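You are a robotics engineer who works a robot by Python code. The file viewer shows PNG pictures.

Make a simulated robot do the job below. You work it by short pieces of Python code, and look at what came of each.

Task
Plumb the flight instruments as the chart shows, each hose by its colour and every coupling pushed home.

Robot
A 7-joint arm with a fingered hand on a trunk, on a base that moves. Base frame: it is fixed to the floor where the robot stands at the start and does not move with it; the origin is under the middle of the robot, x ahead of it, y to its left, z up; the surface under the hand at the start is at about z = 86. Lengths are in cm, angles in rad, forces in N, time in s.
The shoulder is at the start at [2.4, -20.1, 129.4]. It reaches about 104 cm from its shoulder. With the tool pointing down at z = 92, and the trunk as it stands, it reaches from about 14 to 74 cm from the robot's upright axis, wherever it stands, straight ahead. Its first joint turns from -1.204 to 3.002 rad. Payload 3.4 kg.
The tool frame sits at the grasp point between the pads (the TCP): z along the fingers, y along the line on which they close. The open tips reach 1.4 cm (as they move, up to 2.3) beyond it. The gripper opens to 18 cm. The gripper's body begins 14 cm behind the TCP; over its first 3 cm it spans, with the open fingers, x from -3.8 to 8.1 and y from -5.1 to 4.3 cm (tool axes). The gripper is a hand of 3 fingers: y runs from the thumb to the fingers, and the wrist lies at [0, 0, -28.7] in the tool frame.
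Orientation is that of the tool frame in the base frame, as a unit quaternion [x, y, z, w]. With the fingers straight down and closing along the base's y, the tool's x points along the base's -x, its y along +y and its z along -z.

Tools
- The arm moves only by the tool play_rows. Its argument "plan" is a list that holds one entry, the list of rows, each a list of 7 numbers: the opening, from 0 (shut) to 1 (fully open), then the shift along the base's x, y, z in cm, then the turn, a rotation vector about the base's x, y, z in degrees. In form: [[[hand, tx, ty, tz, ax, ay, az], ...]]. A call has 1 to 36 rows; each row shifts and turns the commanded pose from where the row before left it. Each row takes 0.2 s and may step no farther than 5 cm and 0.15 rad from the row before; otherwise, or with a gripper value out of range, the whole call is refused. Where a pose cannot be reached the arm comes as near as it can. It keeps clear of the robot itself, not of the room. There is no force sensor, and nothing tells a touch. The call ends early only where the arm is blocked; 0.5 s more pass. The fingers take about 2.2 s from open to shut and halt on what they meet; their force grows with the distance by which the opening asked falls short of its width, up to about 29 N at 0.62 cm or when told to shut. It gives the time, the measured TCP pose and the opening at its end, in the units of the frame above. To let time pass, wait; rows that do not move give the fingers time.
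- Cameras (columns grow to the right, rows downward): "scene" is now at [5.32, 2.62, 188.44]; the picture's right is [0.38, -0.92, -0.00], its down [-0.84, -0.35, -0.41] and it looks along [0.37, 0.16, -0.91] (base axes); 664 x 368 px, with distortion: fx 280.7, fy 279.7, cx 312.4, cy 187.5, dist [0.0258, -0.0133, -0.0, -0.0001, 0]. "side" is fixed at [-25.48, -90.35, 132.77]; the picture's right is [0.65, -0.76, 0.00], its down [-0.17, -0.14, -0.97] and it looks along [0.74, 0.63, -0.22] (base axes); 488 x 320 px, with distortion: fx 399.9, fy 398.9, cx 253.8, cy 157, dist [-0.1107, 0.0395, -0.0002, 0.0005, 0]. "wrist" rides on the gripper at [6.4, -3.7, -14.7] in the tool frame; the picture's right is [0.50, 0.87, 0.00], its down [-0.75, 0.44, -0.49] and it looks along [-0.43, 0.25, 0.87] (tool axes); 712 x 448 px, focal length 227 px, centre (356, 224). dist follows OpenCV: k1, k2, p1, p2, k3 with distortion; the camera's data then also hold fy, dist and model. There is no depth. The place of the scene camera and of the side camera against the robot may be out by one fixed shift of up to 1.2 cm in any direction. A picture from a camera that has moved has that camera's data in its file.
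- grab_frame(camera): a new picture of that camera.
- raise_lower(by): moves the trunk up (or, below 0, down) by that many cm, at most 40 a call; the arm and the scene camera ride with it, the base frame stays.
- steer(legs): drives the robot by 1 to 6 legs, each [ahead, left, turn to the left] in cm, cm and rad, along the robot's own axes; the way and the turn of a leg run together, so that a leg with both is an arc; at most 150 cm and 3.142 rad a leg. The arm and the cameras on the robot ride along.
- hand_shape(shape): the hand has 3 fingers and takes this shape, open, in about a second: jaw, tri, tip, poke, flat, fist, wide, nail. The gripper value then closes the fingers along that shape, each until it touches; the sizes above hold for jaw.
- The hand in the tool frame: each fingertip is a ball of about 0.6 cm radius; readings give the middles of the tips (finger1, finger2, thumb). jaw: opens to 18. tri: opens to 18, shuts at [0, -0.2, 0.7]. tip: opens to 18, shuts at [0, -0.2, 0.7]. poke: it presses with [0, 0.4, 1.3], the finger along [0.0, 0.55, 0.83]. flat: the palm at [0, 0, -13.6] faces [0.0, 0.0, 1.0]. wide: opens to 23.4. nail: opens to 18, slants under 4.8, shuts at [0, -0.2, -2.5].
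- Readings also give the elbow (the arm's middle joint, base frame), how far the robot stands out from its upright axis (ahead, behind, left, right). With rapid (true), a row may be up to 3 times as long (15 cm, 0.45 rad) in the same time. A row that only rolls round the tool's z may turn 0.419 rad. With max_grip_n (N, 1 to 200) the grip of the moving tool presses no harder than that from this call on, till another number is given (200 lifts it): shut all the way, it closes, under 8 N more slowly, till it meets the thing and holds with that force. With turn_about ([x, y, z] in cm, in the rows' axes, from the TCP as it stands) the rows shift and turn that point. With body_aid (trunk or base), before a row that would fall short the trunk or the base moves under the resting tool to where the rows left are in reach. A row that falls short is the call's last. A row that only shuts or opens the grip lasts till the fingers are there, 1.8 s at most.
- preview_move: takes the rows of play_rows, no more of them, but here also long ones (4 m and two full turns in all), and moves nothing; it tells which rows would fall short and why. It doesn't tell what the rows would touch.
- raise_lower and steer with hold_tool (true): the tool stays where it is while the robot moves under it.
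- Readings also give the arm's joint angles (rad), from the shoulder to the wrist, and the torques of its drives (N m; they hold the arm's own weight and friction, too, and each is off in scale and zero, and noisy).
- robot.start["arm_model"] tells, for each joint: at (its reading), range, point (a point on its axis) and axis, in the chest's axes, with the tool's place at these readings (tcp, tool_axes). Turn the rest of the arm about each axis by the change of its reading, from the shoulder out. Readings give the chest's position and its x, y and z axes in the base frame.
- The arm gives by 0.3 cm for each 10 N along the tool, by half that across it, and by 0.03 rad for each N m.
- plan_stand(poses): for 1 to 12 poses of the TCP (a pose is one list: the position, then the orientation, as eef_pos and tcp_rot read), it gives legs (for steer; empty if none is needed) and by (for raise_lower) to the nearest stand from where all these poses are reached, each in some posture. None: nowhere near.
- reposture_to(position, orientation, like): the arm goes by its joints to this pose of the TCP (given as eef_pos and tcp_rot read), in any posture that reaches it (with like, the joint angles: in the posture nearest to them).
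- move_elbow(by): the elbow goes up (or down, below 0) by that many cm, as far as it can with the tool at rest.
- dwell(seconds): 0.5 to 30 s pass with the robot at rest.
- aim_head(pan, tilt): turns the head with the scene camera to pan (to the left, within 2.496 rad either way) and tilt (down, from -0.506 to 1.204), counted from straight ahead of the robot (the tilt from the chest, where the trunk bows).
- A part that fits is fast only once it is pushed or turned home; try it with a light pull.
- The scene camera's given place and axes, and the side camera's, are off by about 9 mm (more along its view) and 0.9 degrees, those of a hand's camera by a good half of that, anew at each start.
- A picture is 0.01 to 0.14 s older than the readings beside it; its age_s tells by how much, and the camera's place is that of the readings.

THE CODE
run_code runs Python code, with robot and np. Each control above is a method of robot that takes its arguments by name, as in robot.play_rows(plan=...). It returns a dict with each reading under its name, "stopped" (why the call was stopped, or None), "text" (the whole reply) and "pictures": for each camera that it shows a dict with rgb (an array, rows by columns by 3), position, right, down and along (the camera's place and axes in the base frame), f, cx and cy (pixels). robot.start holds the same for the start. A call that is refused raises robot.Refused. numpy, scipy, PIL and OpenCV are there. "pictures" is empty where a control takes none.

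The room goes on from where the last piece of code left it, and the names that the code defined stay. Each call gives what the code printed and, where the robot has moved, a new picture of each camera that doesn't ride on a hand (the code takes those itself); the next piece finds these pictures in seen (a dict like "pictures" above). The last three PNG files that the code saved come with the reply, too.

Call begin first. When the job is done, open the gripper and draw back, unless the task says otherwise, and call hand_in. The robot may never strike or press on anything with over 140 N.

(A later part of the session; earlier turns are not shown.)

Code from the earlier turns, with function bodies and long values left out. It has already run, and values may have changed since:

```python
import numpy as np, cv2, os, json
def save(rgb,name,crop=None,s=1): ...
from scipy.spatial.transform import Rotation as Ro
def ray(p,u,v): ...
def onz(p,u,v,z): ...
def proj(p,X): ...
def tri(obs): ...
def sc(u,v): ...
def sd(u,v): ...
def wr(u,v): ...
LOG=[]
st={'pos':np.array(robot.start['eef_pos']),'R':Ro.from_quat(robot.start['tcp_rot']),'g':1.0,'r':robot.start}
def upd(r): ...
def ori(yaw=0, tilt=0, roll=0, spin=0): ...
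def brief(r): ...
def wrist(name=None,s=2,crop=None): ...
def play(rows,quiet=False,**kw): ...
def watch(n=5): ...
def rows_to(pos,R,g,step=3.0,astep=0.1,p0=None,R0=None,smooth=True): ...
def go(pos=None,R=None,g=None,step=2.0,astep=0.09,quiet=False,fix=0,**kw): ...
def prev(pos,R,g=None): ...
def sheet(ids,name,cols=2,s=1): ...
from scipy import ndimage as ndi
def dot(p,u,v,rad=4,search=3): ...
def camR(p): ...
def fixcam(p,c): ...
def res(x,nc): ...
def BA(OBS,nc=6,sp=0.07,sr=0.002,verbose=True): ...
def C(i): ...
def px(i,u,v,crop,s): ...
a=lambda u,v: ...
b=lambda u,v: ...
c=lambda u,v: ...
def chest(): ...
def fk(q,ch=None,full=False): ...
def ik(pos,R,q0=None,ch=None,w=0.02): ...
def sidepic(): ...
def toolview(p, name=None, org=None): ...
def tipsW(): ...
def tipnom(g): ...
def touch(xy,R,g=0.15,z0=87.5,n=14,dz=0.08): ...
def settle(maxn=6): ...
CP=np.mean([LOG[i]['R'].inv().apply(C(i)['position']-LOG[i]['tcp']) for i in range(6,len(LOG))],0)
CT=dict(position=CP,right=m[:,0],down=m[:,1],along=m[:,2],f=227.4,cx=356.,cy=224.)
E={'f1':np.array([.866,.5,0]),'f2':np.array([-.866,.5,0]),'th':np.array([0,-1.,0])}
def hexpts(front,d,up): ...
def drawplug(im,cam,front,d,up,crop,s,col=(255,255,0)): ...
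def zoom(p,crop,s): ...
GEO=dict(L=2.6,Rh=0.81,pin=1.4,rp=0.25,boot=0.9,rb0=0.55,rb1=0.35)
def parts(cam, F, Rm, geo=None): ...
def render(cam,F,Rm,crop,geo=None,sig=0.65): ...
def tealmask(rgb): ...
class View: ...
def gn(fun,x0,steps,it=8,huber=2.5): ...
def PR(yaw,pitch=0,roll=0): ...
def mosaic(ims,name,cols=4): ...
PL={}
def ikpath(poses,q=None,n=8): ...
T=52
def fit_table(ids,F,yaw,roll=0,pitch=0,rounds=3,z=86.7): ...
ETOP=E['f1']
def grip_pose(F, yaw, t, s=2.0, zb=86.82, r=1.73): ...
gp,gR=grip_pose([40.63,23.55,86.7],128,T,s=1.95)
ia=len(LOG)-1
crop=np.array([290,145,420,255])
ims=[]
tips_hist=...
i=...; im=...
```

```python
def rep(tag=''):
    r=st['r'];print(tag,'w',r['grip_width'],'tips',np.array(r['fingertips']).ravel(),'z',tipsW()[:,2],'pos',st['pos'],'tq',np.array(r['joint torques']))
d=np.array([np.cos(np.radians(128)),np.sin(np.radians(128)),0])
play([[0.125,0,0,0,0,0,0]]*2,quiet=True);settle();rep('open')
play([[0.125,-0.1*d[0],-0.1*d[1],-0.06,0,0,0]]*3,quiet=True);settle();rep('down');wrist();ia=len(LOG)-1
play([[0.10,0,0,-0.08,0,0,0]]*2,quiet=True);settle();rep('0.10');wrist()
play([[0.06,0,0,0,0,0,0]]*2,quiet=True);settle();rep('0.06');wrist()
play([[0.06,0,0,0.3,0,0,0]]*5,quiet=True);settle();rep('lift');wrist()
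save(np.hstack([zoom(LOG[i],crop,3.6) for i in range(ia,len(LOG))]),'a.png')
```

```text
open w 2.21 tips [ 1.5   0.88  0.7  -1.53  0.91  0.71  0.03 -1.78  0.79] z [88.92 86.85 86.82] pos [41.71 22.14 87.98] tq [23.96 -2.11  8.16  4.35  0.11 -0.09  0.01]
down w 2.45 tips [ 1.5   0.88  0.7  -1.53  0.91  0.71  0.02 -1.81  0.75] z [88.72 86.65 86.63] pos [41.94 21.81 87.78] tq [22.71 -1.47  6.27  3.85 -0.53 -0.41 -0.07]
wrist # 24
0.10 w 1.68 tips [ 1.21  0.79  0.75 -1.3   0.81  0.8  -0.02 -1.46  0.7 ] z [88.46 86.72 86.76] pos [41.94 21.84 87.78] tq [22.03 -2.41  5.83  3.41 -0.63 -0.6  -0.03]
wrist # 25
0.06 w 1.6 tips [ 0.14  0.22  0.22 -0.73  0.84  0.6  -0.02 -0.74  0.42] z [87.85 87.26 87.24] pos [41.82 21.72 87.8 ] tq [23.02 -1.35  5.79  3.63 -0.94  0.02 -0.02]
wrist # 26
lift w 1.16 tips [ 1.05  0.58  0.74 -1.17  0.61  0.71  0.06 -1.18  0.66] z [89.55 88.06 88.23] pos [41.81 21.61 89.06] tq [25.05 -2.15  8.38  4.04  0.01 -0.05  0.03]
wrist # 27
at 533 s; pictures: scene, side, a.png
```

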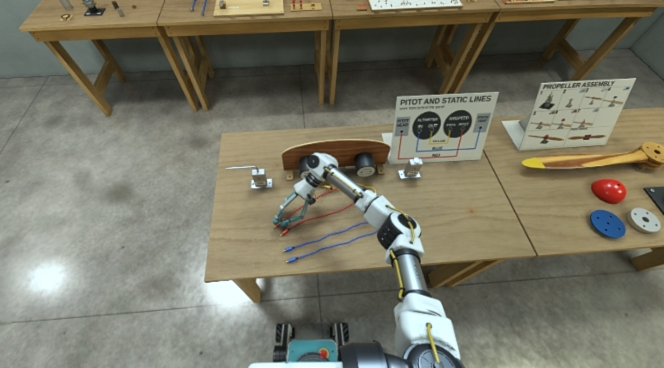

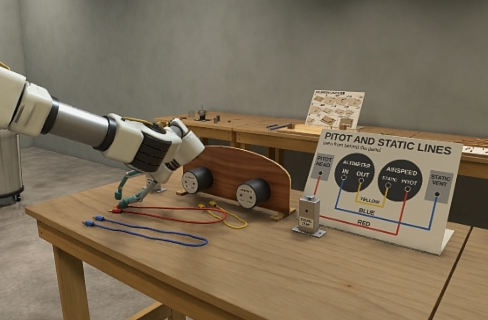

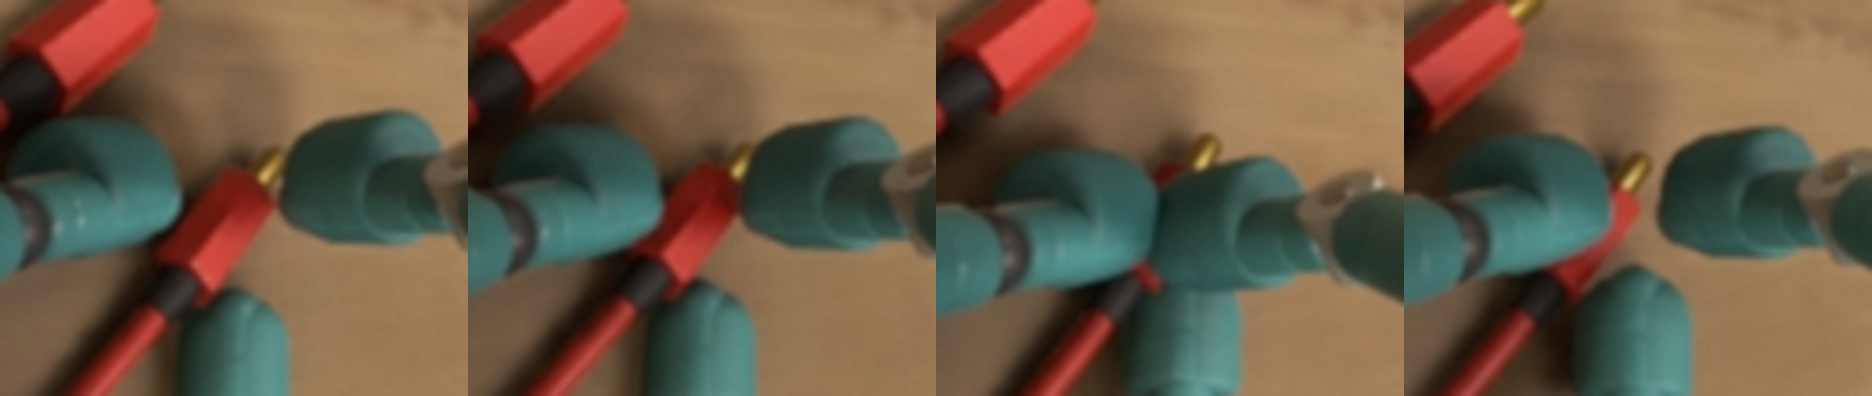

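```python
GEO['Rh']=0.74
play([[0.17,0,0,0,0,0,0]]*2,quiet=True);settle()
wrist();x,im=fit_table([len(LOG)-1],[40.63,23.5,86.7],128)
def dirv(yaw): return np.array([np.cos(np.radians(yaw)),np.sin(np.radians(yaw)),0])
gp,gR=grip_pose(x[:3],x[3],T,s=2.0,zb=86.55,r=1.5)
go(gp+[0,0,0.6],gR,step=0.8,fix=1);rep('pre')
dz=gp[2]-st['pos'][2]
play([[0.125,0,0,dz/4,0,0,0]]*3,quiet=True,max_grip_n=6);settle();rep('0.125');wrist();ia=len(LOG)-1
play([[0.10,0,0,dz/4,0,0,0]]+[[0.10,0,0,0,0,0,0]],quiet=True);settle();rep('0.10');wrist()
play([[0.07,0,0,0,0,0,0]]*2,quiet=True);settle();rep('0.07');wrist()
play([[0.07,0,0,0.3,0,0,0]]*6,quiet=True);settle();rep('lift');wrist()
save(np.hstack([zoom(LOG[i],crop,3.6) for i in range(ia,len(LOG))]),'a.png')
```

```text
wrist # 28
[ 40.57  23.62  86.7  132.22   0.31  -6.6 ] rms 10.088831650669556
t 539.6 pos [42.09 22.01 88.17] err [ 0.1  -0.05 -0.01] [ 0.18  0.13 -0.17] w 3.09 q [ 1.14  0.11 -1.22  0.88  1.96 -1.55 -0.59] settle 2
pre w 3.09 tips [ 1.91  1.08  0.68 -1.83  1.12  0.75 -0.04 -2.12  0.74] z [89.49 86.9  86.85] pos [42.09 22.01 88.17] tq [25.77 -3.35  6.34  4.07  0.19 -0.04 -0.09]
0.125 w 2.23 tips [ 1.48  0.9   0.69 -1.51  0.94  0.82  0.06 -1.84  0.75] z [88.82 86.71 86.74] pos [42.11 22.2  87.88] tq [23.21 -1.96  5.97  3.24 -0.51 -0.44 -0.07]
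wrist # 29
0.10 w 1.65 tips [ 1.2   0.67  0.74 -1.1   0.82  0.72  0.07 -1.34  0.72] z [88.35 86.85 86.8 ] pos [42.1  22.14 87.72] tq [23.11 -2.7   5.65  4.36 -0.33 -0.09 -0.08]
wrist # 30
0.07 w 1.37 tips [ 0.41  0.34  0.5  -0.88  0.62  0.72 -0.02 -1.37  0.54] z [87.81 86.9  86.82] pos [42.08 22.16 87.7 ] tq [23.44 -1.97  5.9   4.09 -0.42 -0.15 -0.04]
wrist # 31
lift w 1.28 tips [ 1.14  0.59  0.73 -1.03  0.59  0.69  0.   -1.26  0.67] z [89.99 88.54 88.52] pos [42.05 22.16 89.43] tq [26.21 -2.5   7.67  3.97  0.08 -0.18 -0.1 ]
wrist # 32
at 559 s; pictures: scene, side, a.png
```

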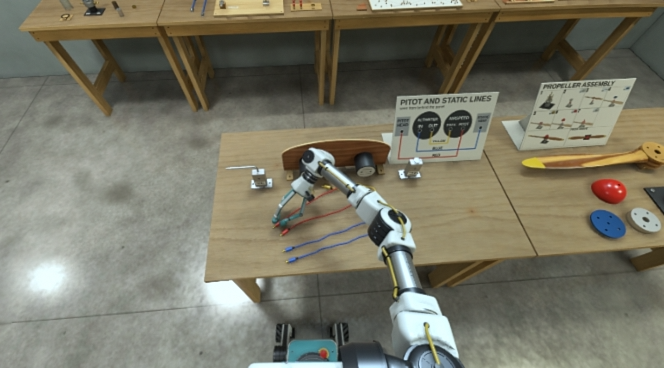

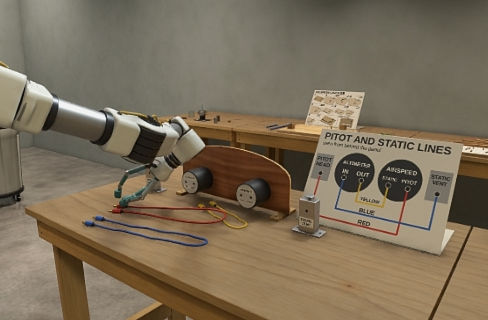

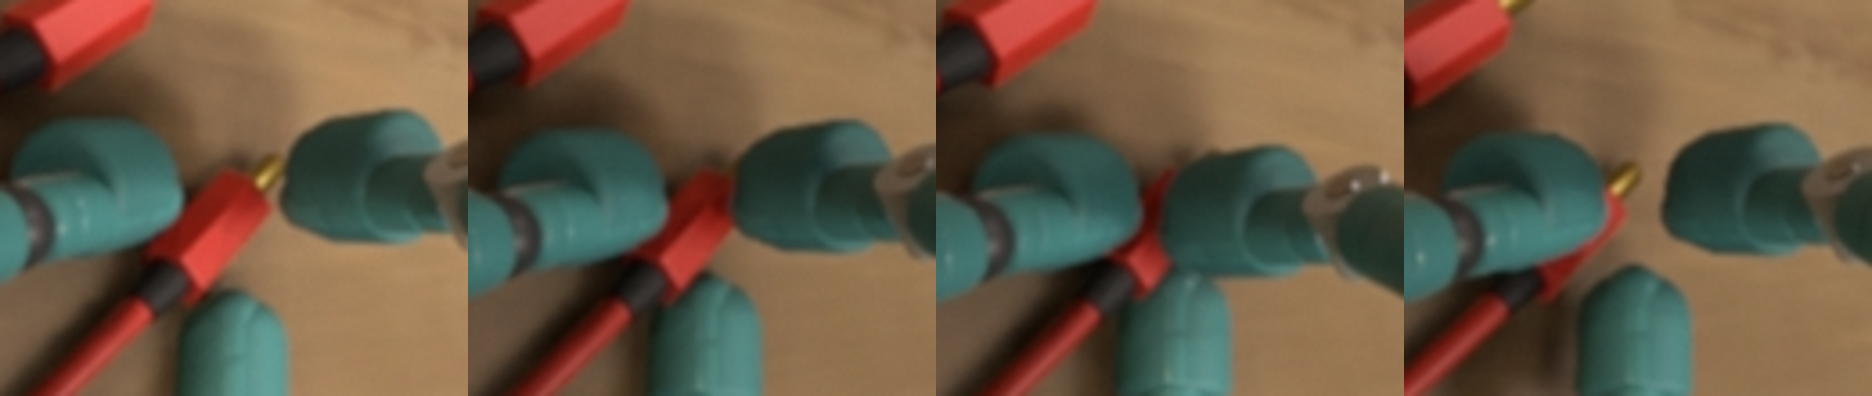

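```python
def ortho(i,x0,x1,y0,y1,z,res=0.08):
    xs=np.arange(x0,x1,res);ys=np.arange(y0,y1,res);X,Y=np.meshgrid(xs,ys)
    c=C(i);Pn=np.c_[X.ravel(),Y.ravel(),np.full(X.size,z)];uv=proj(c,Pn).astype(np.float32)
    front=((Pn-c['position'])@c['along']>1).reshape(X.shape)
    im=cv2.remap(LOG[i]['rgb'],uv[0].reshape(X.shape),uv[1].reshape(X.shape),cv2.INTER_CUBIC,borderValue=0)
    im[~front]=0
    return im
def woodmask(im):
    a=im.astype(float)+1e-6;r,g,b=a[...,0],a[...,1],a[...,2]
    m=(r>90)&(g/r>0.68)&(g/r<0.88)&(b/r>0.42)&(b/r<0.7)
    return ndi.binary_erosion(m,iterations=12)
def hp(im):
    g=np.log(im.astype(np.float32).mean(2)+1);return cv2.GaussianBlur(g,(0,0),1.5)-cv2.GaussianBlur(g,(0,0),5)
zs=np.arange(85.4,86.8,0.1)
for i,j in[(14,20),(14,28),(14,19),(14,15),(15,28),(13,28),(13,20),(11,28),(6,20),(14,32),(17,7),(17,9),(16,9)]:
    sc_=[]
    box=(30,58,5,45) if i not in(17,16) else (36,60,-35,-5)
    for z in zs:
        a,b=ortho(i,*box,z),ortho(j,*box,z);m=woodmask(a)&woodmask(b)
        if m.sum()<500: sc_.append(0);continue
        A,B=hp(a)[m],hp(b)[m];sc_.append(np.corrcoef(A,B)[0,1])
    k=int(np.argmax(sc_));print(i,j,m.sum(),round(zs[k],2),np.array(sc_))
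```

```text
14 20 76943 86.2 [0.5  0.55 0.6  0.64 0.67 0.7  0.72 0.73 0.73 0.72 0.69 0.66 0.61 0.56]
14 28 71262 86.1 [0.49 0.55 0.62 0.68 0.72 0.76 0.77 0.78 0.76 0.72 0.67 0.6  0.52 0.45]
14 19 78473 86.5 [0.76 0.77 0.78 0.8  0.81 0.82 0.83 0.84 0.85 0.85 0.86 0.86 0.85 0.85]
14 15 93703 86.1 [0.6  0.65 0.7  0.74 0.78 0.81 0.83 0.84 0.84 0.82 0.8  0.77 0.74 0.7 ]
15 28 68904 86.1 [0.53 0.57 0.62 0.66 0.69 0.72 0.74 0.75 0.75 0.74 0.72 0.69 0.65 0.61]
13 28 30932 86.3 [0.12 0.17 0.24 0.31 0.37 0.42 0.47 0.49 0.5  0.51 0.48 0.45 0.41 0.36]
13 20 33080 86.2 [0.16 0.22 0.29 0.36 0.41 0.47 0.51 0.53 0.54 0.52 0.49 0.44 0.38 0.31]
11 28 26371 85.8 [0.65 0.69 0.72 0.74 0.75 0.74 0.73 0.71 0.67 0.63 0.59 0.53 0.47 0.4 ]
6 20 12377 85.7 [ 0.19  0.25  0.3   0.32  0.32  0.29  0.24  0.18  0.11  0.04 -0.02 -0.07 -0.11 -0.12]
14 32 70191 86.1 [0.44 0.51 0.58 0.64 0.7  0.73 0.76 0.76 0.75 0.72 0.67 0.61 0.55 0.48]
17 7 20599 85.9 [ 0.04  0.14  0.25  0.38  0.48  0.53  0.51  0.43  0.31  0.19  0.1   0.03 -0.01 -0.03]
17 9 27539 85.8 [0.75 0.75 0.75 0.76 0.76 0.76 0.76 0.75 0.75 0.74 0.73 0.72 0.7  0.68]
16 9 19615 86.0 [0.5  0.56 0.63 0.68 0.74 0.78 0.8  0.79 0.78 0.74 0.69 0.62 0.56 0.48]
at 559 s; pictures: none, as the robot has not moved
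```

```python
keys=['Rh','pin','rp','boot','rb0','rb1']
sets=[(28,[40.57,23.62,86.7,132.2,0,0]),(21,[40.6,23.48,86.7,128,0,0]),(19,list(PL['bB'])),(19,list(PL['bA'])),(14,list(PL['bA'])),(16,list(PL['yB'])),(15,list(PL['bB'])),(5,None)]
for i,x0 in sets[:-1]:
    x=np.r_[x0,[GEO[k] for k in keys],2.6];x[2]=86.7;x[4]=0;x[5]=0
    for rnd in range(3):
        geo=dict(GEO);geo.update(zip(keys+['L'],x[6:]));v=View(LOG[i],C(i),x[:3],PR(*x[3:6]),geo)
        def f(x):
            g=dict(GEO);g.update(zip(keys+['L'],x[6:]))
            return np.r_[v.res(x[:3],PR(*x[3:6]),g),np.tile([(x[2]-86.7)/0.01,x[4]/0.3],30)]
        x,r,sd=gn(f,x,[.04,.04,.04,1.5,1.5,4]+[.03]*7)
    print(i,x[:6],dict(zip(keys+['L'],np.round(x[6:],2).tolist())),round(np.sqrt(np.mean(r**2))*10,1))
```

```text
28 [ 40.52  23.59  86.7  132.98   0.05  -3.86] {'Rh': 0.72, 'pin': 1.13, 'rp': 0.07, 'boot': 0.96, 'rb0': 0.33, 'rb1': -0.01, 'L': 2.63} 7.1
21 [ 40.56  23.53  86.7  128.28   0.03  -5.93] {'Rh': 0.73, 'pin': 1.56, 'rp': 0.21, 'boot': 0.93, 'rb0': 0.36, 'rb1': 0.26, 'L': 2.68} 8.7
19 [ 26.1   17.93  86.7  109.89  -0.02   7.81] {'Rh': 0.73, 'pin': 0.99, 'rp': 0.12, 'boot': 0.99, 'rb0': 0.47, 'rb1': 0.36, 'L': 2.61} 8.2
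19 [ 30.33  19.38  86.7  109.37   0.02   4.17] {'Rh': 0.73, 'pin': 0.85, 'rp': 0.11, 'boot': 0.98, 'rb0': 0.47, 'rb1': 0.38, 'L': 2.61} 7.1
14 [ 30.41  19.29  86.7  109.12   0.     3.53] {'Rh': 0.74, 'pin': 1.19, 'rp': 0.14, 'boot': 0.96, 'rb0': 0.49, 'rb1': 0.38, 'L': 2.6} 7.0
16 [58.95  3.37 86.7  73.89 -0.09 -0.8 ] {'Rh': 0.77, 'pin': 1.08, 'rp': 0.13, 'boot': 0.89, 'rb0': 0.66, 'rb1': 0.21, 'L': 2.7} 13.4
15 [ 26.16  17.9   86.7  108.78   0.08   0.95] {'Rh': 0.73, 'pin': 1.48, 'rp': 0.33, 'boot': 0.95, 'rb0': 0.43, 'rb1': 0.41, 'L': 2.65} 7.8
at 559 s; pictures: none, as the robot has not moved
```

```python
GEO.update(Rh=0.735,boot=0.96,rb0=0.47,rb1=0.36,pin=1.38,rp=0.24)
play([[0.2,0,0,0,0,0,0]]*2,quiet=True)
go(st['pos']+[0,0,6],g=0.2)
upd(robot.hand_shape(shape='jaw'));play([[0.2,0,0,0,0,0,0]]*2,quiet=True)
for sp in(0,180):
    ikpath([('S%d'%sp,[42,22,92],ori(132,0,0,sp if sp==0 else -179))])
print(st['r']['joint angles'])
```

```text
t 562.5 pos [41.98 22.12 95.31] err [-0.07 -0.04 -0.12] [-0.04  0.03 -0.1 ] w 3.6 q [ 1.23  0.19 -1.21  1.07  2.03 -1.57 -0.43] settle 2
S0 [ 1.35  0.11 -1.53  1.57  1.33 -1.59 -2.42] err 0.0 elbow [ 28.15 -12.15 120.73] wrist [ 42.01  21.99 120.73]
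S180 [ 1.44  0.11 -1.63  1.58  1.42 -1.5   0.72] err 0.0 elbow [ 28.73 -12.26 123.72] wrist [ 42.    22.   120.73]
[1.225, 0.194, -1.208, 1.075, 2.028, -1.566, -0.429]
at 566 s; pictures: scene, side
```

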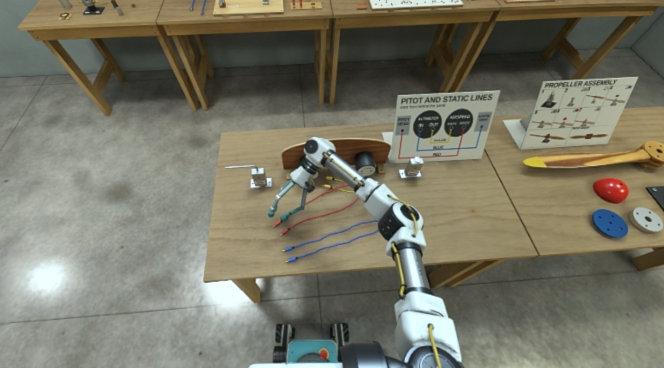

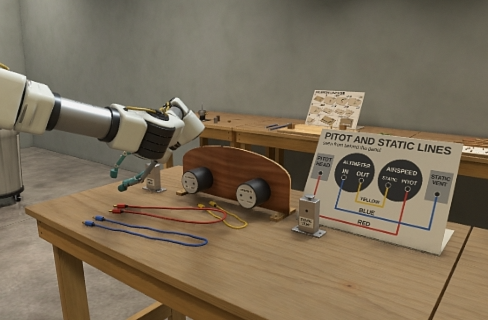

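```python
go([42,22,95],ori(132,0,0,0),g=0.2,astep=0.12)
go([42,22,90],ori(132,0,0,0),g=0.2)
wrist();x,im=fit_table([len(LOG)-1],[40.57,23.62,86.72],132,z=86.72)
def gripS(F,yaw,s=1.6,yoff=-0.8,zb=86.75,t=0,spin=0,zt=0.72):
    R=ori(yaw,t,0,spin);m=np.array(F,float)-s*dirv(yaw);m[2]=zb
    return m-R.apply([0,yoff,zt]),R
gp,gR=gripS(x[:3],x[3],s=1.5)
go(gp+[0,0,1.0],gR,step=0.8,fix=1);go(gp,gR,step=0.4);rep('down');wrist();ia=len(LOG)-1
play([[0.14,0,0,0,0,0,0]]*2,quiet=True,max_grip_n=8);settle();rep('0.14');wrist()
play([[0.0,0,0,0,0,0,0]]*2,quiet=True);robot.dwell(seconds=2);settle();rep('0');wrist()
play([[0.0,0,0,0.4,0,0,0]]*6,quiet=True);settle();rep('lift');wrist()
save(np.hstack([zoom(LOG[i],crop,3.6) for i in range(ia,len(LOG))]),'a.png');mosaic(im,'b.png',1)
```

```text
t 576.5 pos [42.04 22.01 95.19] err [0.04 0.01 0.19] [0.45 0.17 0.1 ] w 3.49 q [ 1.37  0.12 -1.48  1.6   1.36 -1.64 -2.41] settle 3
t 581.4 pos [42.04 22.04 89.9 ] err [ 0.04  0.04 -0.1 ] [-0.09 -0.21 -0.05] w 3.49 q [ 1.31  0.11 -1.53  1.57  1.29 -1.58 -2.42] settle 4
wrist # 33
[ 40.71  23.65  86.71 129.71  -0.26   1.46] rms 9.904835828454237
t 589.5 pos [40.81 22.01 88.51] err [-0.24  0.02  0.04] [ 0.06 -0.15 -0.27] w 3.49 q [ 1.28  0.12 -1.54  1.6   1.26 -1.57 -2.36] settle 6
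t 595.2 pos [41.16 21.92 87.45] err [ 0.11 -0.07 -0.02] [ 0.21 -0.1   0.24] w 3.57 q [ 1.27  0.12 -1.55  1.58  1.25 -1.55 -2.38] settle 5
down w 3.57 tips [ 2.09  1.18  0.71 -2.03  1.17  0.69 -0.03 -2.41  0.77] z [86.73 86.76 86.69] pos [41.16 21.92 87.45] tq [21.69 -2.93 10.64  2.36 -0.78 -0.16  0.  ]
wrist # 34
0.14 w 2.44 tips [ 1.7   0.96  0.68 -1.61  0.97  0.73  0.02 -1.91  0.84] z [86.77 86.73 86.63] pos [41.16 21.92 87.46] tq [22.13 -3.28 10.47  3.17 -0.77 -0.1   0.  ]
wrist # 35
0 w 1.61 tips [ 1.05  0.56  0.73 -0.87  0.63  0.6  -0.01 -1.4   0.71] z [86.75 86.89 86.78] pos [41.16 21.9  87.49] tq [21.52 -4.54  9.32  3.25 -0.77  0.23  0.  ]
wrist # 36
lift w 0.0 tips [ 0.53  0.43  0.81 -0.6   0.4   0.8   0.03 -0.59  0.84] z [89.01 89.02 88.98] pos [41.15 21.97 89.82] tq [21.5  -3.28 10.39  2.32 -0.86 -0.19 -0.02]
wrist # 37
at 606 s; pictures: scene, side, a.png, b.png
```

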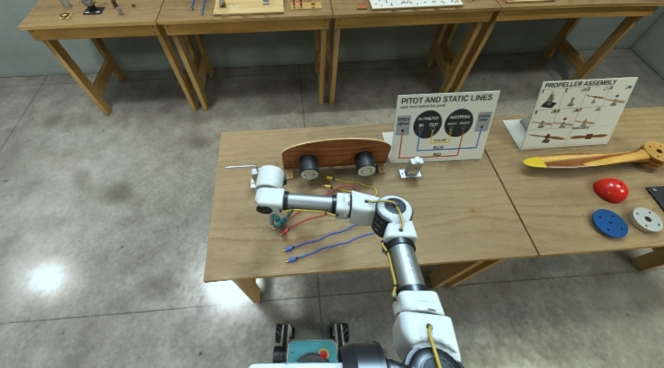

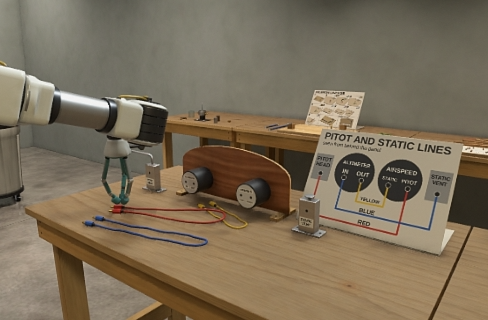

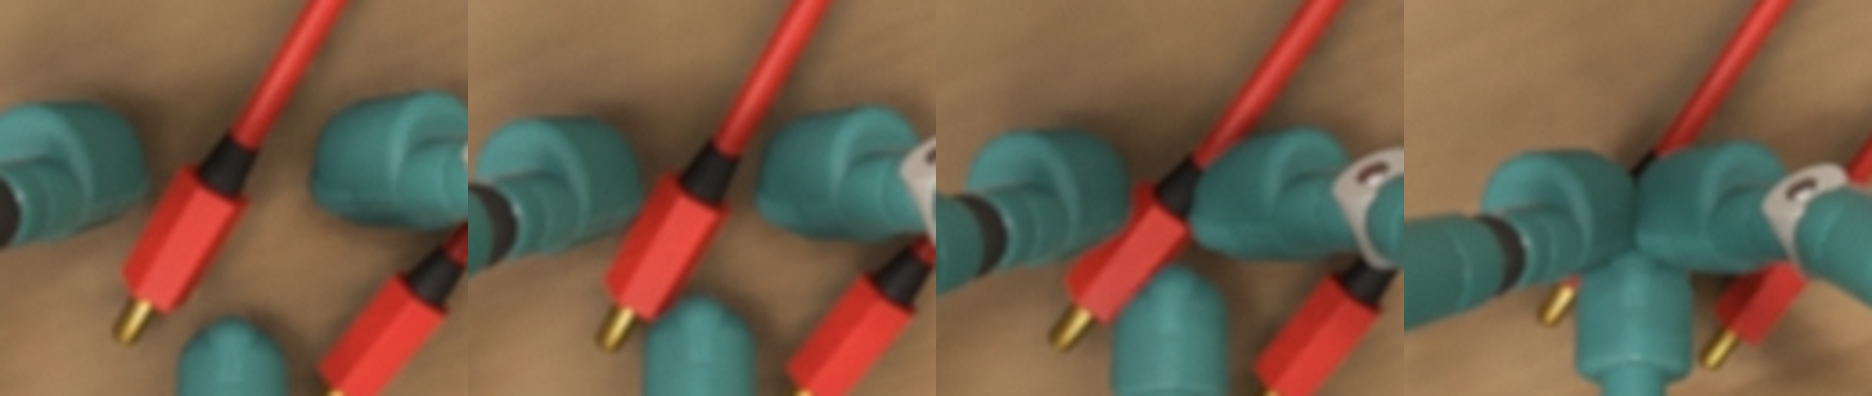

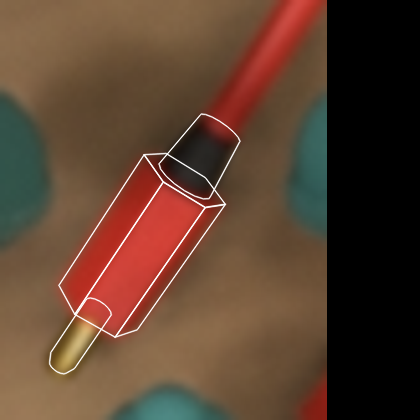

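```python
x,im=fit_table([36],[40.7,23.65,86.72],120,z=86.72);print('tips in plug frame',(LOG[36]['tcp']+LOG[36]['R'].apply([[1.05,.56,.73],[-.87,.63,.6],[-.01,-1.4,.71]])-x[:3])@PR(*x[3:]))
play([[0.2,0,0,0,0,0,0]]*2,quiet=True)
go([46,25,94],g=0.2)
upd(robot.hand_shape(shape='nail'));play([[0.2,0,0,0,0,0,0]]*2,quiet=True);settle();rep('nail')
def tipnom(g):
    r=(18*g+1.2)/2;z=-2.52 if st['r']['shape']=='nail' else 0.72
    return np.array([[.866*r,.5*r,z],[-.866*r,.5*r,z],[0,-r,z]])
touch([47,27],ori(130,0,0,0),g=0.2,z0=87.3,dz=0.1,n=11)
mosaic(im,'a.png',1)
```

```text
[ 40.4   23.83  86.72 122.49   0.08   3.22] rms 13.19117273359036
tips in plug frame [[-3.14  0.81 -0.01]
 [-1.25  1.14  0.11]
 [-1.84 -0.99  0.12]]
t 612.3 pos [46.05 24.89 93.94] err [ 0.05 -0.11 -0.06] [0. 0. 0.] w 3.65 q [ 1.39 -0.   -1.49  1.36  1.36 -1.6  -2.49] settle 4
nail w 3.51 tips [ 2.1   1.19 -2.42 -2.11  1.18 -2.38 -0.01 -2.36 -2.5 ] z [96.35 96.32 96.45] pos [46.05 24.89 93.94] tq [24.06 -2.85 10.07  1.71 -0.81 -0.06 -0.09]
t 627.0 pos [47.02 26.95 84.69] err [ 0.02 -0.05 -0.09] [ 0.1   0.21 -0.05] w 3.51 q [ 1.27 -0.11 -1.57  1.14  1.27 -1.47 -2.58] settle 4
0 87.2 87.24 [0. 0. 0. 0. 0. 0. 0. 0. 0.] [23.64 -4.83  8.27  2.28 -0.85 -0.14 -0.04]
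1 87.1 87.1 [0. 0. 0. 0. 0. 0. 0. 0. 0.] [23.49 -4.4   8.75  2.15 -0.78 -0.13 -0.07]
2 87.0 86.94 [0. 0. 0. 0. 0. 0. 0. 0. 0.] [23.42 -4.47  9.37  2.73 -0.73 -0.18  0.06]
3 86.9 86.86 [0. 0. 0. 0. 0. 0. 0. 0. 0.] [23.47 -4.15  8.57  2.41 -0.77 -0.07 -0.05]
4 86.8 86.81 [0. 0. 0. 0. 0. 0. 0. 0. 0.] [22.69 -4.59  8.71  1.98 -0.75 -0.07  0.03]
5 86.7 86.86 [0. 0. 0. 0. 0. 0. 0. 0. 0.] [21.61 -4.48  7.93  2.77 -0.6  -0.08 -0.09]
6 86.6 86.83 [ 0.    0.    0.    0.    0.    0.    0.04 -0.12 -0.04] [21.   -3.21  7.85  2.11 -0.59 -0.22 -0.07]
7 86.5 86.68 [ 0.    0.    0.    0.    0.    0.    0.04 -0.12 -0.04] [19.96 -3.57  6.68  2.02 -0.73 -0.02  0.03]
8 86.4 86.76 [ 0.    0.    0.    0.    0.    0.    0.04 -0.12 -0.04] [19.04 -3.8   6.32  1.96 -0.43  0.14 -0.03]
at 666 s; pictures: scene, side, a.png
```

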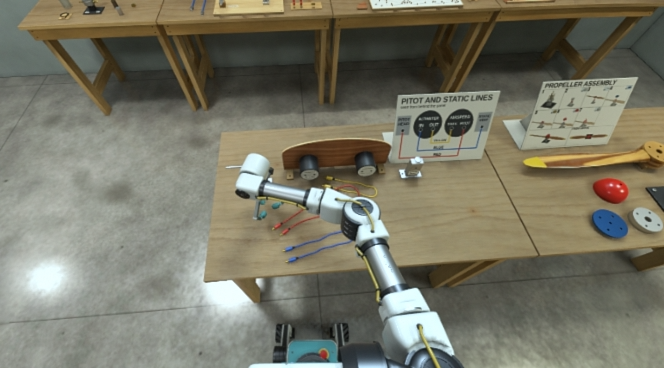

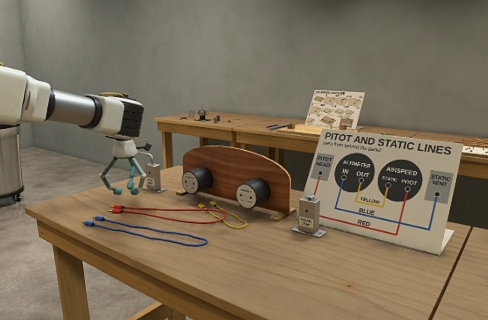

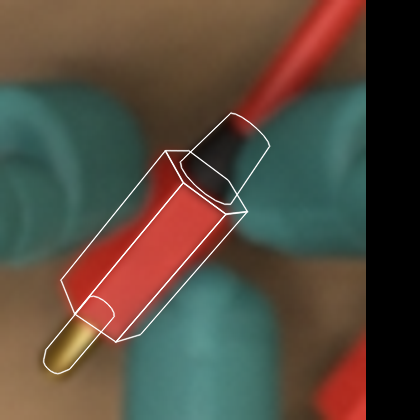

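```python
go([42,22,87.5],ori(125,0,0,0),g=0.17)
wrist();x,im=fit_table([len(LOG)-1],[40.4,23.83,86.72],122.5,z=86.75)
gp,gR=gripS(x[:3],x[3],s=1.4,yoff=-0.45,zb=86.62,zt=-2.47)
go(gp+[0,0,1.0],gR,step=0.8,fix=1);go(gp,gR,step=0.4);rep('down');wrist();ia=len(LOG)-1
play([[0.0,0,0,0,0,0,0]]*2,quiet=True,max_grip_n=5);robot.dwell(seconds=2);settle();rep('0');wrist()
play([[0.0,0,0,0.5,0,0,0]],quiet=True);settle();rep('lift');wrist()
play([[0.0,0,0,0.8,0,0,0]]*3,quiet=True);settle();rep('lift');wrist()
crop2=np.array([290,165,420,290])
save(np.hstack([zoom(LOG[i],crop2,3.6) for i in range(ia,len(LOG))]),'a.png');mosaic(im,'b.png',1)
```

```text
t 671.5 pos [42.12 21.94 87.52] err [ 0.12 -0.06  0.02] [-0.   -0.    0.13] w 3.01 q [ 1.28  0.1  -1.55  1.54  1.26 -1.55 -2.32] settle 4
wrist # 38
[ 40.2   23.98  86.74 125.39  -0.45  -8.62] rms 10.758226305370304
t 679.6 pos [40.56 22.62 85.19] err [-0.08  0.04  0.04] [0.05 0.1  0.2 ] w 3.01 q [ 1.24  0.1  -1.58  1.55  1.23 -1.53 -2.3 ] settle 1
t 685.3 pos [40.74 22.6  84.3 ] err [0.1  0.02 0.15] [-0.21 -0.15  0.25] w 3.06 q [ 1.23  0.09 -1.59  1.53  1.22 -1.52 -2.31] settle 6
down w 3.06 tips [ 1.89  1.1  -2.51 -1.88  1.17 -2.34  0.07 -2.29 -2.47] z [86.82 86.63 86.77] pos [40.74 22.6  84.3 ] tq [20.29 -3.93  9.06  2.18 -0.6  -0.01 -0.02]
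wrist # 39
0 w 1.78 tips [ 1.17  0.63 -2.56 -1.07  0.71 -2.51  0.06 -1.58 -2.67] z [86.75 86.69 86.85] pos [40.78 22.74 84.18] tq [21.37 -3.42  9.34  2.85 -0.65 -0.12 -0.01]
wrist # 40
lift w 1.77 tips [ 1.17  0.63 -2.56 -1.07  0.71 -2.51  0.06 -1.58 -2.67] z [87.21 87.15 87.31] pos [40.64 22.52 84.64] tq [22.3  -3.5  10.79  3.21 -0.85 -0.1   0.  ]
wrist # 41
lift w 1.77 tips [ 1.17  0.63 -2.56 -1.07  0.71 -2.51  0.06 -1.58 -2.67] z [89.59 89.53 89.69] pos [40.72 22.63 87.02] tq [22.36 -3.21 11.46  3.01 -0.93 -0.16 -0.01]
wrist # 42
at 695 s; pictures: scene, side, a.png, b.png
```

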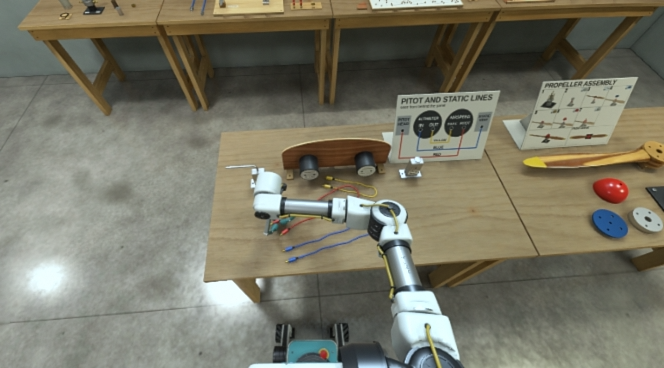

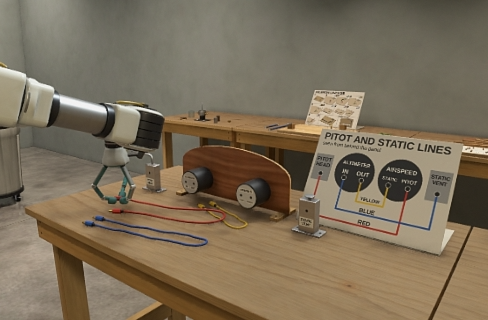

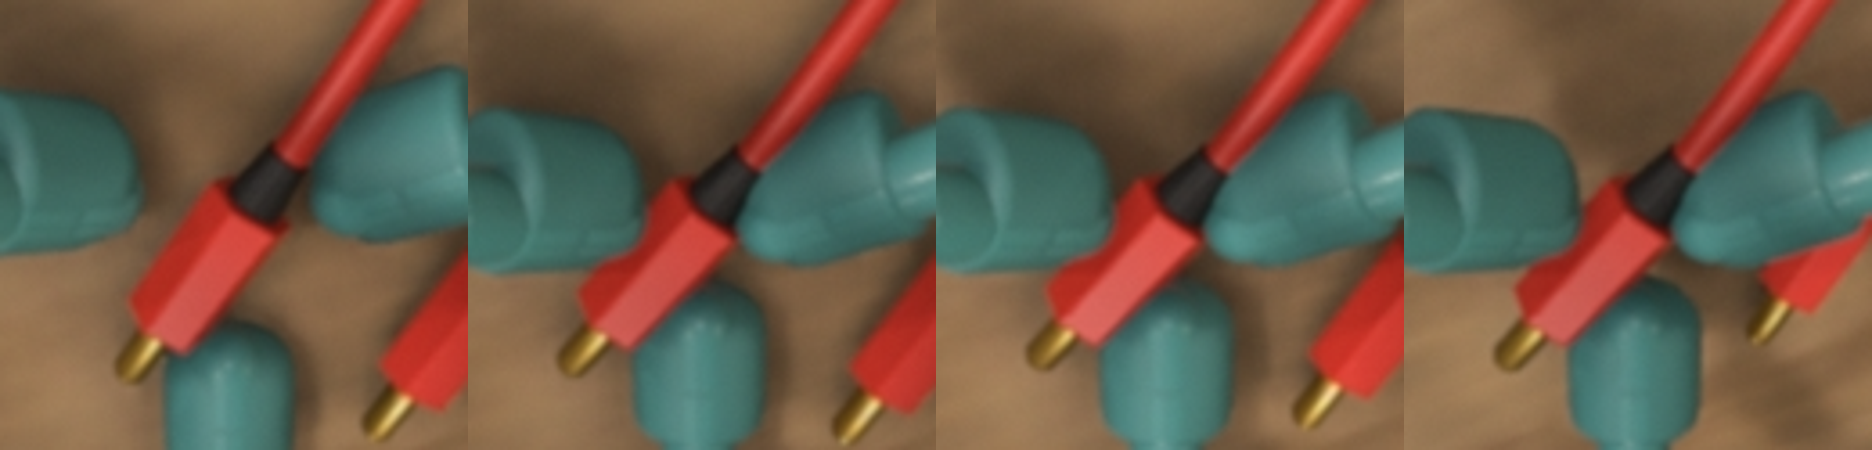

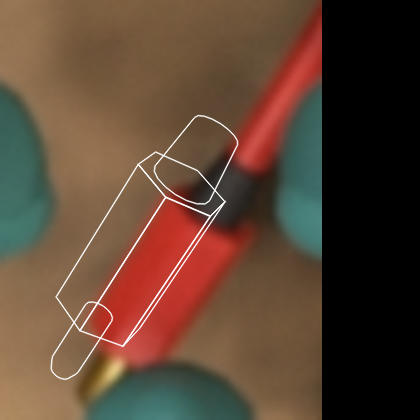

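```python
def fit_hand(p,x0,rounds=4,prior=None,quiet=False):
    # x = front centre in tool frame (3), rotation vector (deg) on top of R0
    F,Rm=x0
    for k in range(rounds):
        v=View(p,CT,F,Rm)
        def un(x): return F+x[:3],Rm@Ro.from_rotvec(np.radians(x[3:])).as_matrix()
        def f(x):
            r=v.res(*un(x))
            if prior is not None: r=np.r_[r,prior(*un(x))]
            return r
        x,r,sd=gn(f,np.zeros(6),[.04,.04,.05,4,1.5,1.5]);F,Rm=un(x)
    if not quiet: print('F',F,'d',Rm[:,0],'up',Rm[:,2],'tip',F+1.38*Rm[:,0],'rms',round(np.sqrt(np.mean(r**2))*10,1))
    return (F,Rm),v.show(F,Rm)
def ontool(u,v,z): return onz(CT,u,v,z)
def pick(u,v,crop,s): return crop[0]+(u+.5)/s-.5,crop[1]+(v+.5)/s-.5
tipT=ontool(*pick(1503-1404,360,crop2,3.6),-2.5);endT=ontool(*pick(1688-1404,158,crop2,3.6),-2.5)
print(tipT,endT,np.linalg.norm(tipT-endT))
def frame(d,up):
    d=d/np.linalg.norm(d);s=np.cross(up,d);s/=np.linalg.norm(s);return np.array([d,s,np.cross(d,s)]).T
dT=(tipT-endT)/np.linalg.norm(tipT-endT)
H,im=fit_hand(LOG[42],(tipT-1.38*dT,frame(dT,np.array([0,0,-1.]))))
print('tips in plug frame',(np.array(st['r']['fingertips'])-H[0])@H[1])
H2,im2=fit_hand(LOG[41],H);H3,im3=fit_hand(LOG[40],H)
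mosaic([im,im2,im3],'a.png',3)
```

```text
[-2.95 -0.91 -2.5 ] [ 1.87 -0.18 -2.5 ] 4.882300196655875
F [-1.77 -0.69 -2.36] d [-0.99 -0.16 -0.01] up [ 0.01 -0.   -1.  ] tip [-3.13 -0.92 -2.38] rms 11.3
tips in plug frame [[-3.12  0.83  0.23]
 [-0.92  1.27  0.15]
 [-1.66 -1.17  0.34]]
F [-1.77 -0.69 -2.36] d [-0.99 -0.16 -0.01] up [ 0.01 -0.   -1.  ] tip [-3.13 -0.92 -2.38] rms 11.2
F [-1.72 -0.69 -2.54] d [-0.99 -0.16 -0.04] up [ 0.04 -0.01 -1.  ] tip [-3.08 -0.91 -2.6 ] rms 11.7
at 695 s; pictures: a.png
```

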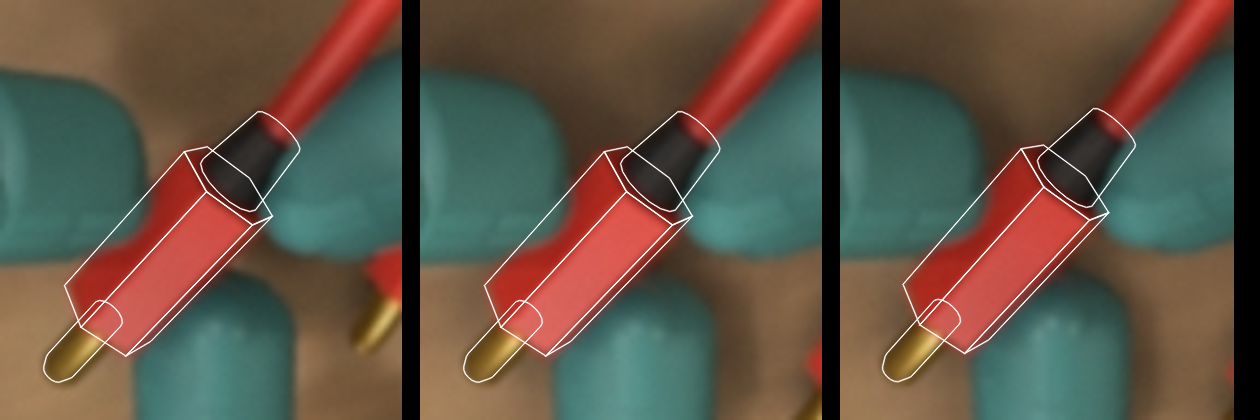

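```python
go([42,26,87.0],ori(100,0,0,0),g=0.0,step=1)
go([42,26,84.35],ori(100,0,0,0),g=0.0,step=1);rep('down')
Fw=st['pos']+st['R'].apply(H[0]);dw=st['R'].apply(H[1][:,0]);yaw0=np.degrees(np.arctan2(dw[1],dw[0]));print(Fw,yaw0)
play([[0.18,0,0,0,0,0,0]]*2,quiet=True)
go([42,26,93],g=0.18)
T=53
go([43,22,95],ori(yaw0,T*0.5,0,-75),g=0.18,astep=0.12)
def grip_pose(F,yaw,t,s=2.0,zb=86.7,r=1.5,spin=-150):
    R=ori(yaw,t,0,spin);m=np.array(F,float)-s*dirv(yaw);m[2]=zb
    e=E['f1'] if spin==-150 else (E['th'] if spin==90 else E['f2'])
    return m-R.apply(-0.5*r*e+np.array([0,0,-2.5 if st['r']['shape']=='nail' else .72])),R
gp,gR=grip_pose(Fw,yaw0,T)
go(gp+[0,0,2.0],gR,g=0.18,fix=1)
wrist();x,im=fit_table([len(LOG)-1],[Fw[0],Fw[1],86.75],yaw0,z=86.75)
mosaic(im,'b.png',1);save(LOG[-1]['rgb'],'a.png',None,2)
```

```text
t 700.4 pos [41.93 25.96 87.05] err [-0.07 -0.04  0.05] [-0.   -0.   -0.34] w 1.82 q [ 1.24  0.   -1.52  1.43  1.22 -1.57 -1.89] settle 4
t 702.9 pos [42.1  25.97 84.28] err [ 0.1  -0.03 -0.07] [-0.01  0.16  0.23] w 1.77 q [ 1.21 -0.01 -1.55  1.39  1.2  -1.53 -1.92] settle 1
down w 1.77 tips [ 1.22  0.75 -2.56 -1.08  0.6  -2.47  0.01 -1.52 -2.56] z [86.84 86.75 86.84] pos [42.1  25.97 84.28] tq [22.07 -3.7   9.58  3.12 -0.73 -0.24 -0.04]
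[42.47 27.84 86.64] 90.82686011359577
t 709.7 pos [41.99 25.95 93.12] err [-0.01 -0.05  0.12] [0.   0.   0.16] w 3.24 q [ 1.31  0.01 -1.45  1.49  1.29 -1.66 -1.87] settle 4
t 716.7 pos [43.01 22.03 94.8 ] err [ 0.01  0.03 -0.2 ] [-0.23  0.34  0.07] w 3.24 q [ 1.05  0.32 -1.13  1.77  1.25 -1.46 -0.57] settle 3
t 726.6 pos [42.42 28.3  87.95] err [-0.05  0.01  0.16] [-0.21  0.02  0.22] w 3.24 q [ 0.68  0.28 -0.91  1.66  1.26 -1.11  0.35] settle 3
wrist # 43
[42.24 27.64 86.75 98.5  -0.7  17.18] rms 16.720282103176977
at 727 s; pictures: scene, side, b.png, a.png
```

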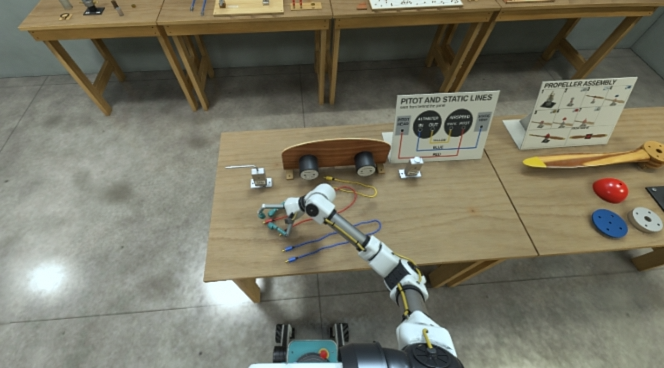

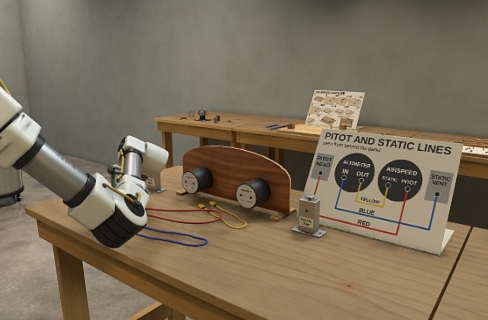

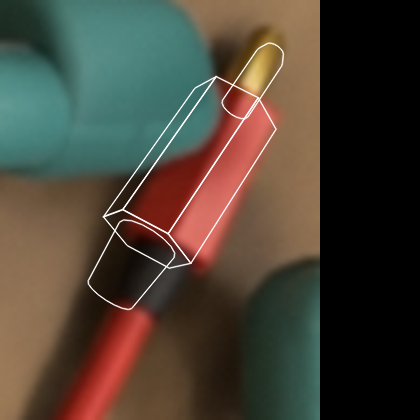

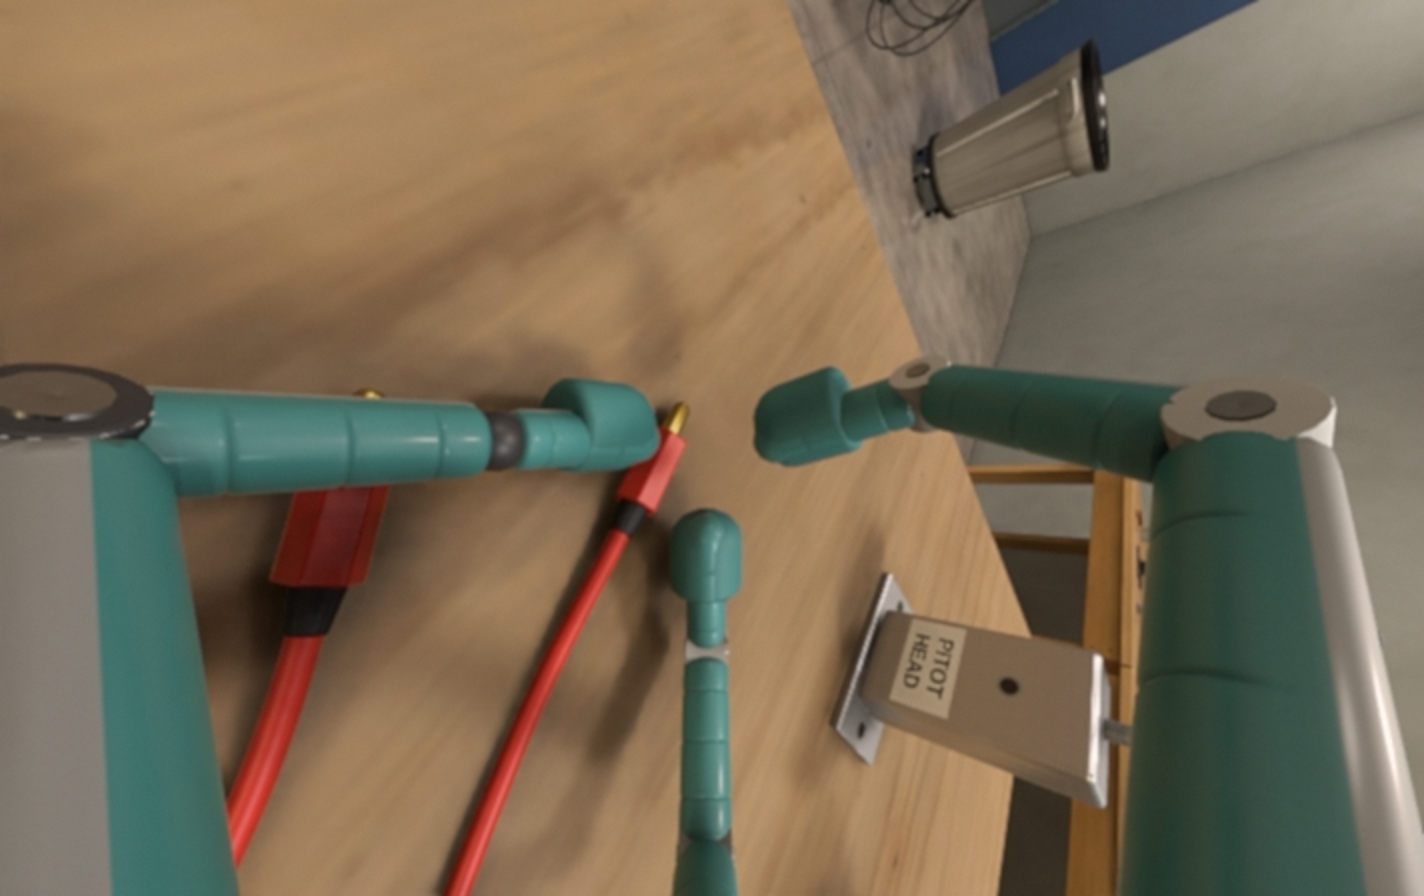

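```python
def colmask(rgb,col):
    a=rgb.astype(np.float32)+1;r,g,b=a[...,0],a[...,1],a[...,2]
    if col=='r': return (r>1.65*g)&(r>70)&(np.abs(g-b)<0.12*r+4)
    if col=='b': return (b>1.3*r)&(b>1.2*g)&(b>50)
    return (b<0.42*g+4)&(g>0.62*r)&(r>80)
def coarse(p,cam,posefun,x0,spans,col,n=400):
    cm=colmask(p['rgb'],col).astype(np.float32);tl=tealmask(p['rgb']);dk=(p['rgb'].max(2)<75)&~tl&(np.ptp(p['rgb'].astype(int),axis=2)<22)
    body=np.where(tl,0.15,2*cm-1).astype(np.float32);boot=np.where(tl,0.15,np.where(dk,1,-0.6)).astype(np.float32);out=np.where(tl,0,-cm).astype(np.float32)
    rng=np.random.default_rng(0)
    def score(x):
        F,Rm=posefun(x);ps=parts(cam,F,Rm);uv=proj(cam,np.vstack([q for k,q in ps]))
        c=np.array([max(0,int(uv[0].min())-2),max(0,int(uv[1].min())-2),min(712,int(uv[0].max())+3),min(448,int(uv[1].max())+3)])
        if c[2]<=c[0] or c[3]<=c[1]: return -1e9
        lab=np.full((c[3]-c[1],c[2]-c[0]),255,np.uint8)
        for k,X in ps: cv2.fillConvexPoly(lab,cv2.convexHull(np.round((proj(cam,X).T-c[:2])*16).astype(np.int32)),int(k),cv2.LINE_8,4)
        sl=(slice(c[1],c[3]),slice(c[0],c[2]))
        return body[sl][lab<7].sum()+boot[sl][lab==9].sum()*1.5+out[sl][lab==8].sum()+0.5*body[sl][lab==10].sum()
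    x=np.array(x0,float);best=score(x);spans=np.array(spans,float)
    for sc_ in(1,.4,.15):
        xc=x.copy()
        for i in range(n if sc_==1 else n//2):
            y=(xc if sc_==1 else x)+spans*sc_*rng.uniform(-1,1,len(x));s=score(y)
            if s>best:best,x=s,y
    return x
def find(col,F,yaw,i=None,span=0.8,yspan=15,z=86.75):
    i=len(LOG)-1 if i is None else i
    def pf(x): 
        return np.array([x[0],x[1],z])+1.3*dirv(x[2]),PR(x[2])
    c=np.array(F[:2])-1.3*dirv(yaw)[:2]
    x=coarse(LOG[i],C(i),pf,[c[0],c[1],yaw],[span,span,yspan],col,n=400 if span<1.5 else 2000)
    return fit_table([i],pf(x)[0],x[2],z=z)
x,im=find('r',Fw,yaw0)
print(st['r']['elbow'])
T=46
gp,gR=grip_pose(x[:3],x[3],T)
go(gp+[0,0,2.5],gR)
r=upd(robot.move_elbow(by=12));settle();print(st['r']['elbow'],st['r']['joint angles'])
wrist();x,im2=find('r',x[:3],x[3])
mosaic(im+im2,'b.png',2)
```

```text
[ 42.35  27.72  86.73 105.86  -0.28  -6.15] rms 12.360904374605248
[15.52, -18.7, 101.56]
t 731.8 pos [42.21 27.87 87.98] err [-0.05 -0.15 -0.02] [ 0.45  0.32 -0.7 ] w 3.24 q [ 0.84  0.21 -0.95  1.48  1.41 -1.31  0.13] settle 4
[25.93, -20.22, 117.14] [1.241, 0.328, -1.553, 1.47, 1.888, -0.874, 0.094]
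wrist # 44
[ 42.14  27.65  86.71 106.59   0.13  -4.53] rms 12.890108956834997
at 735 s; pictures: scene, side, b.png
```

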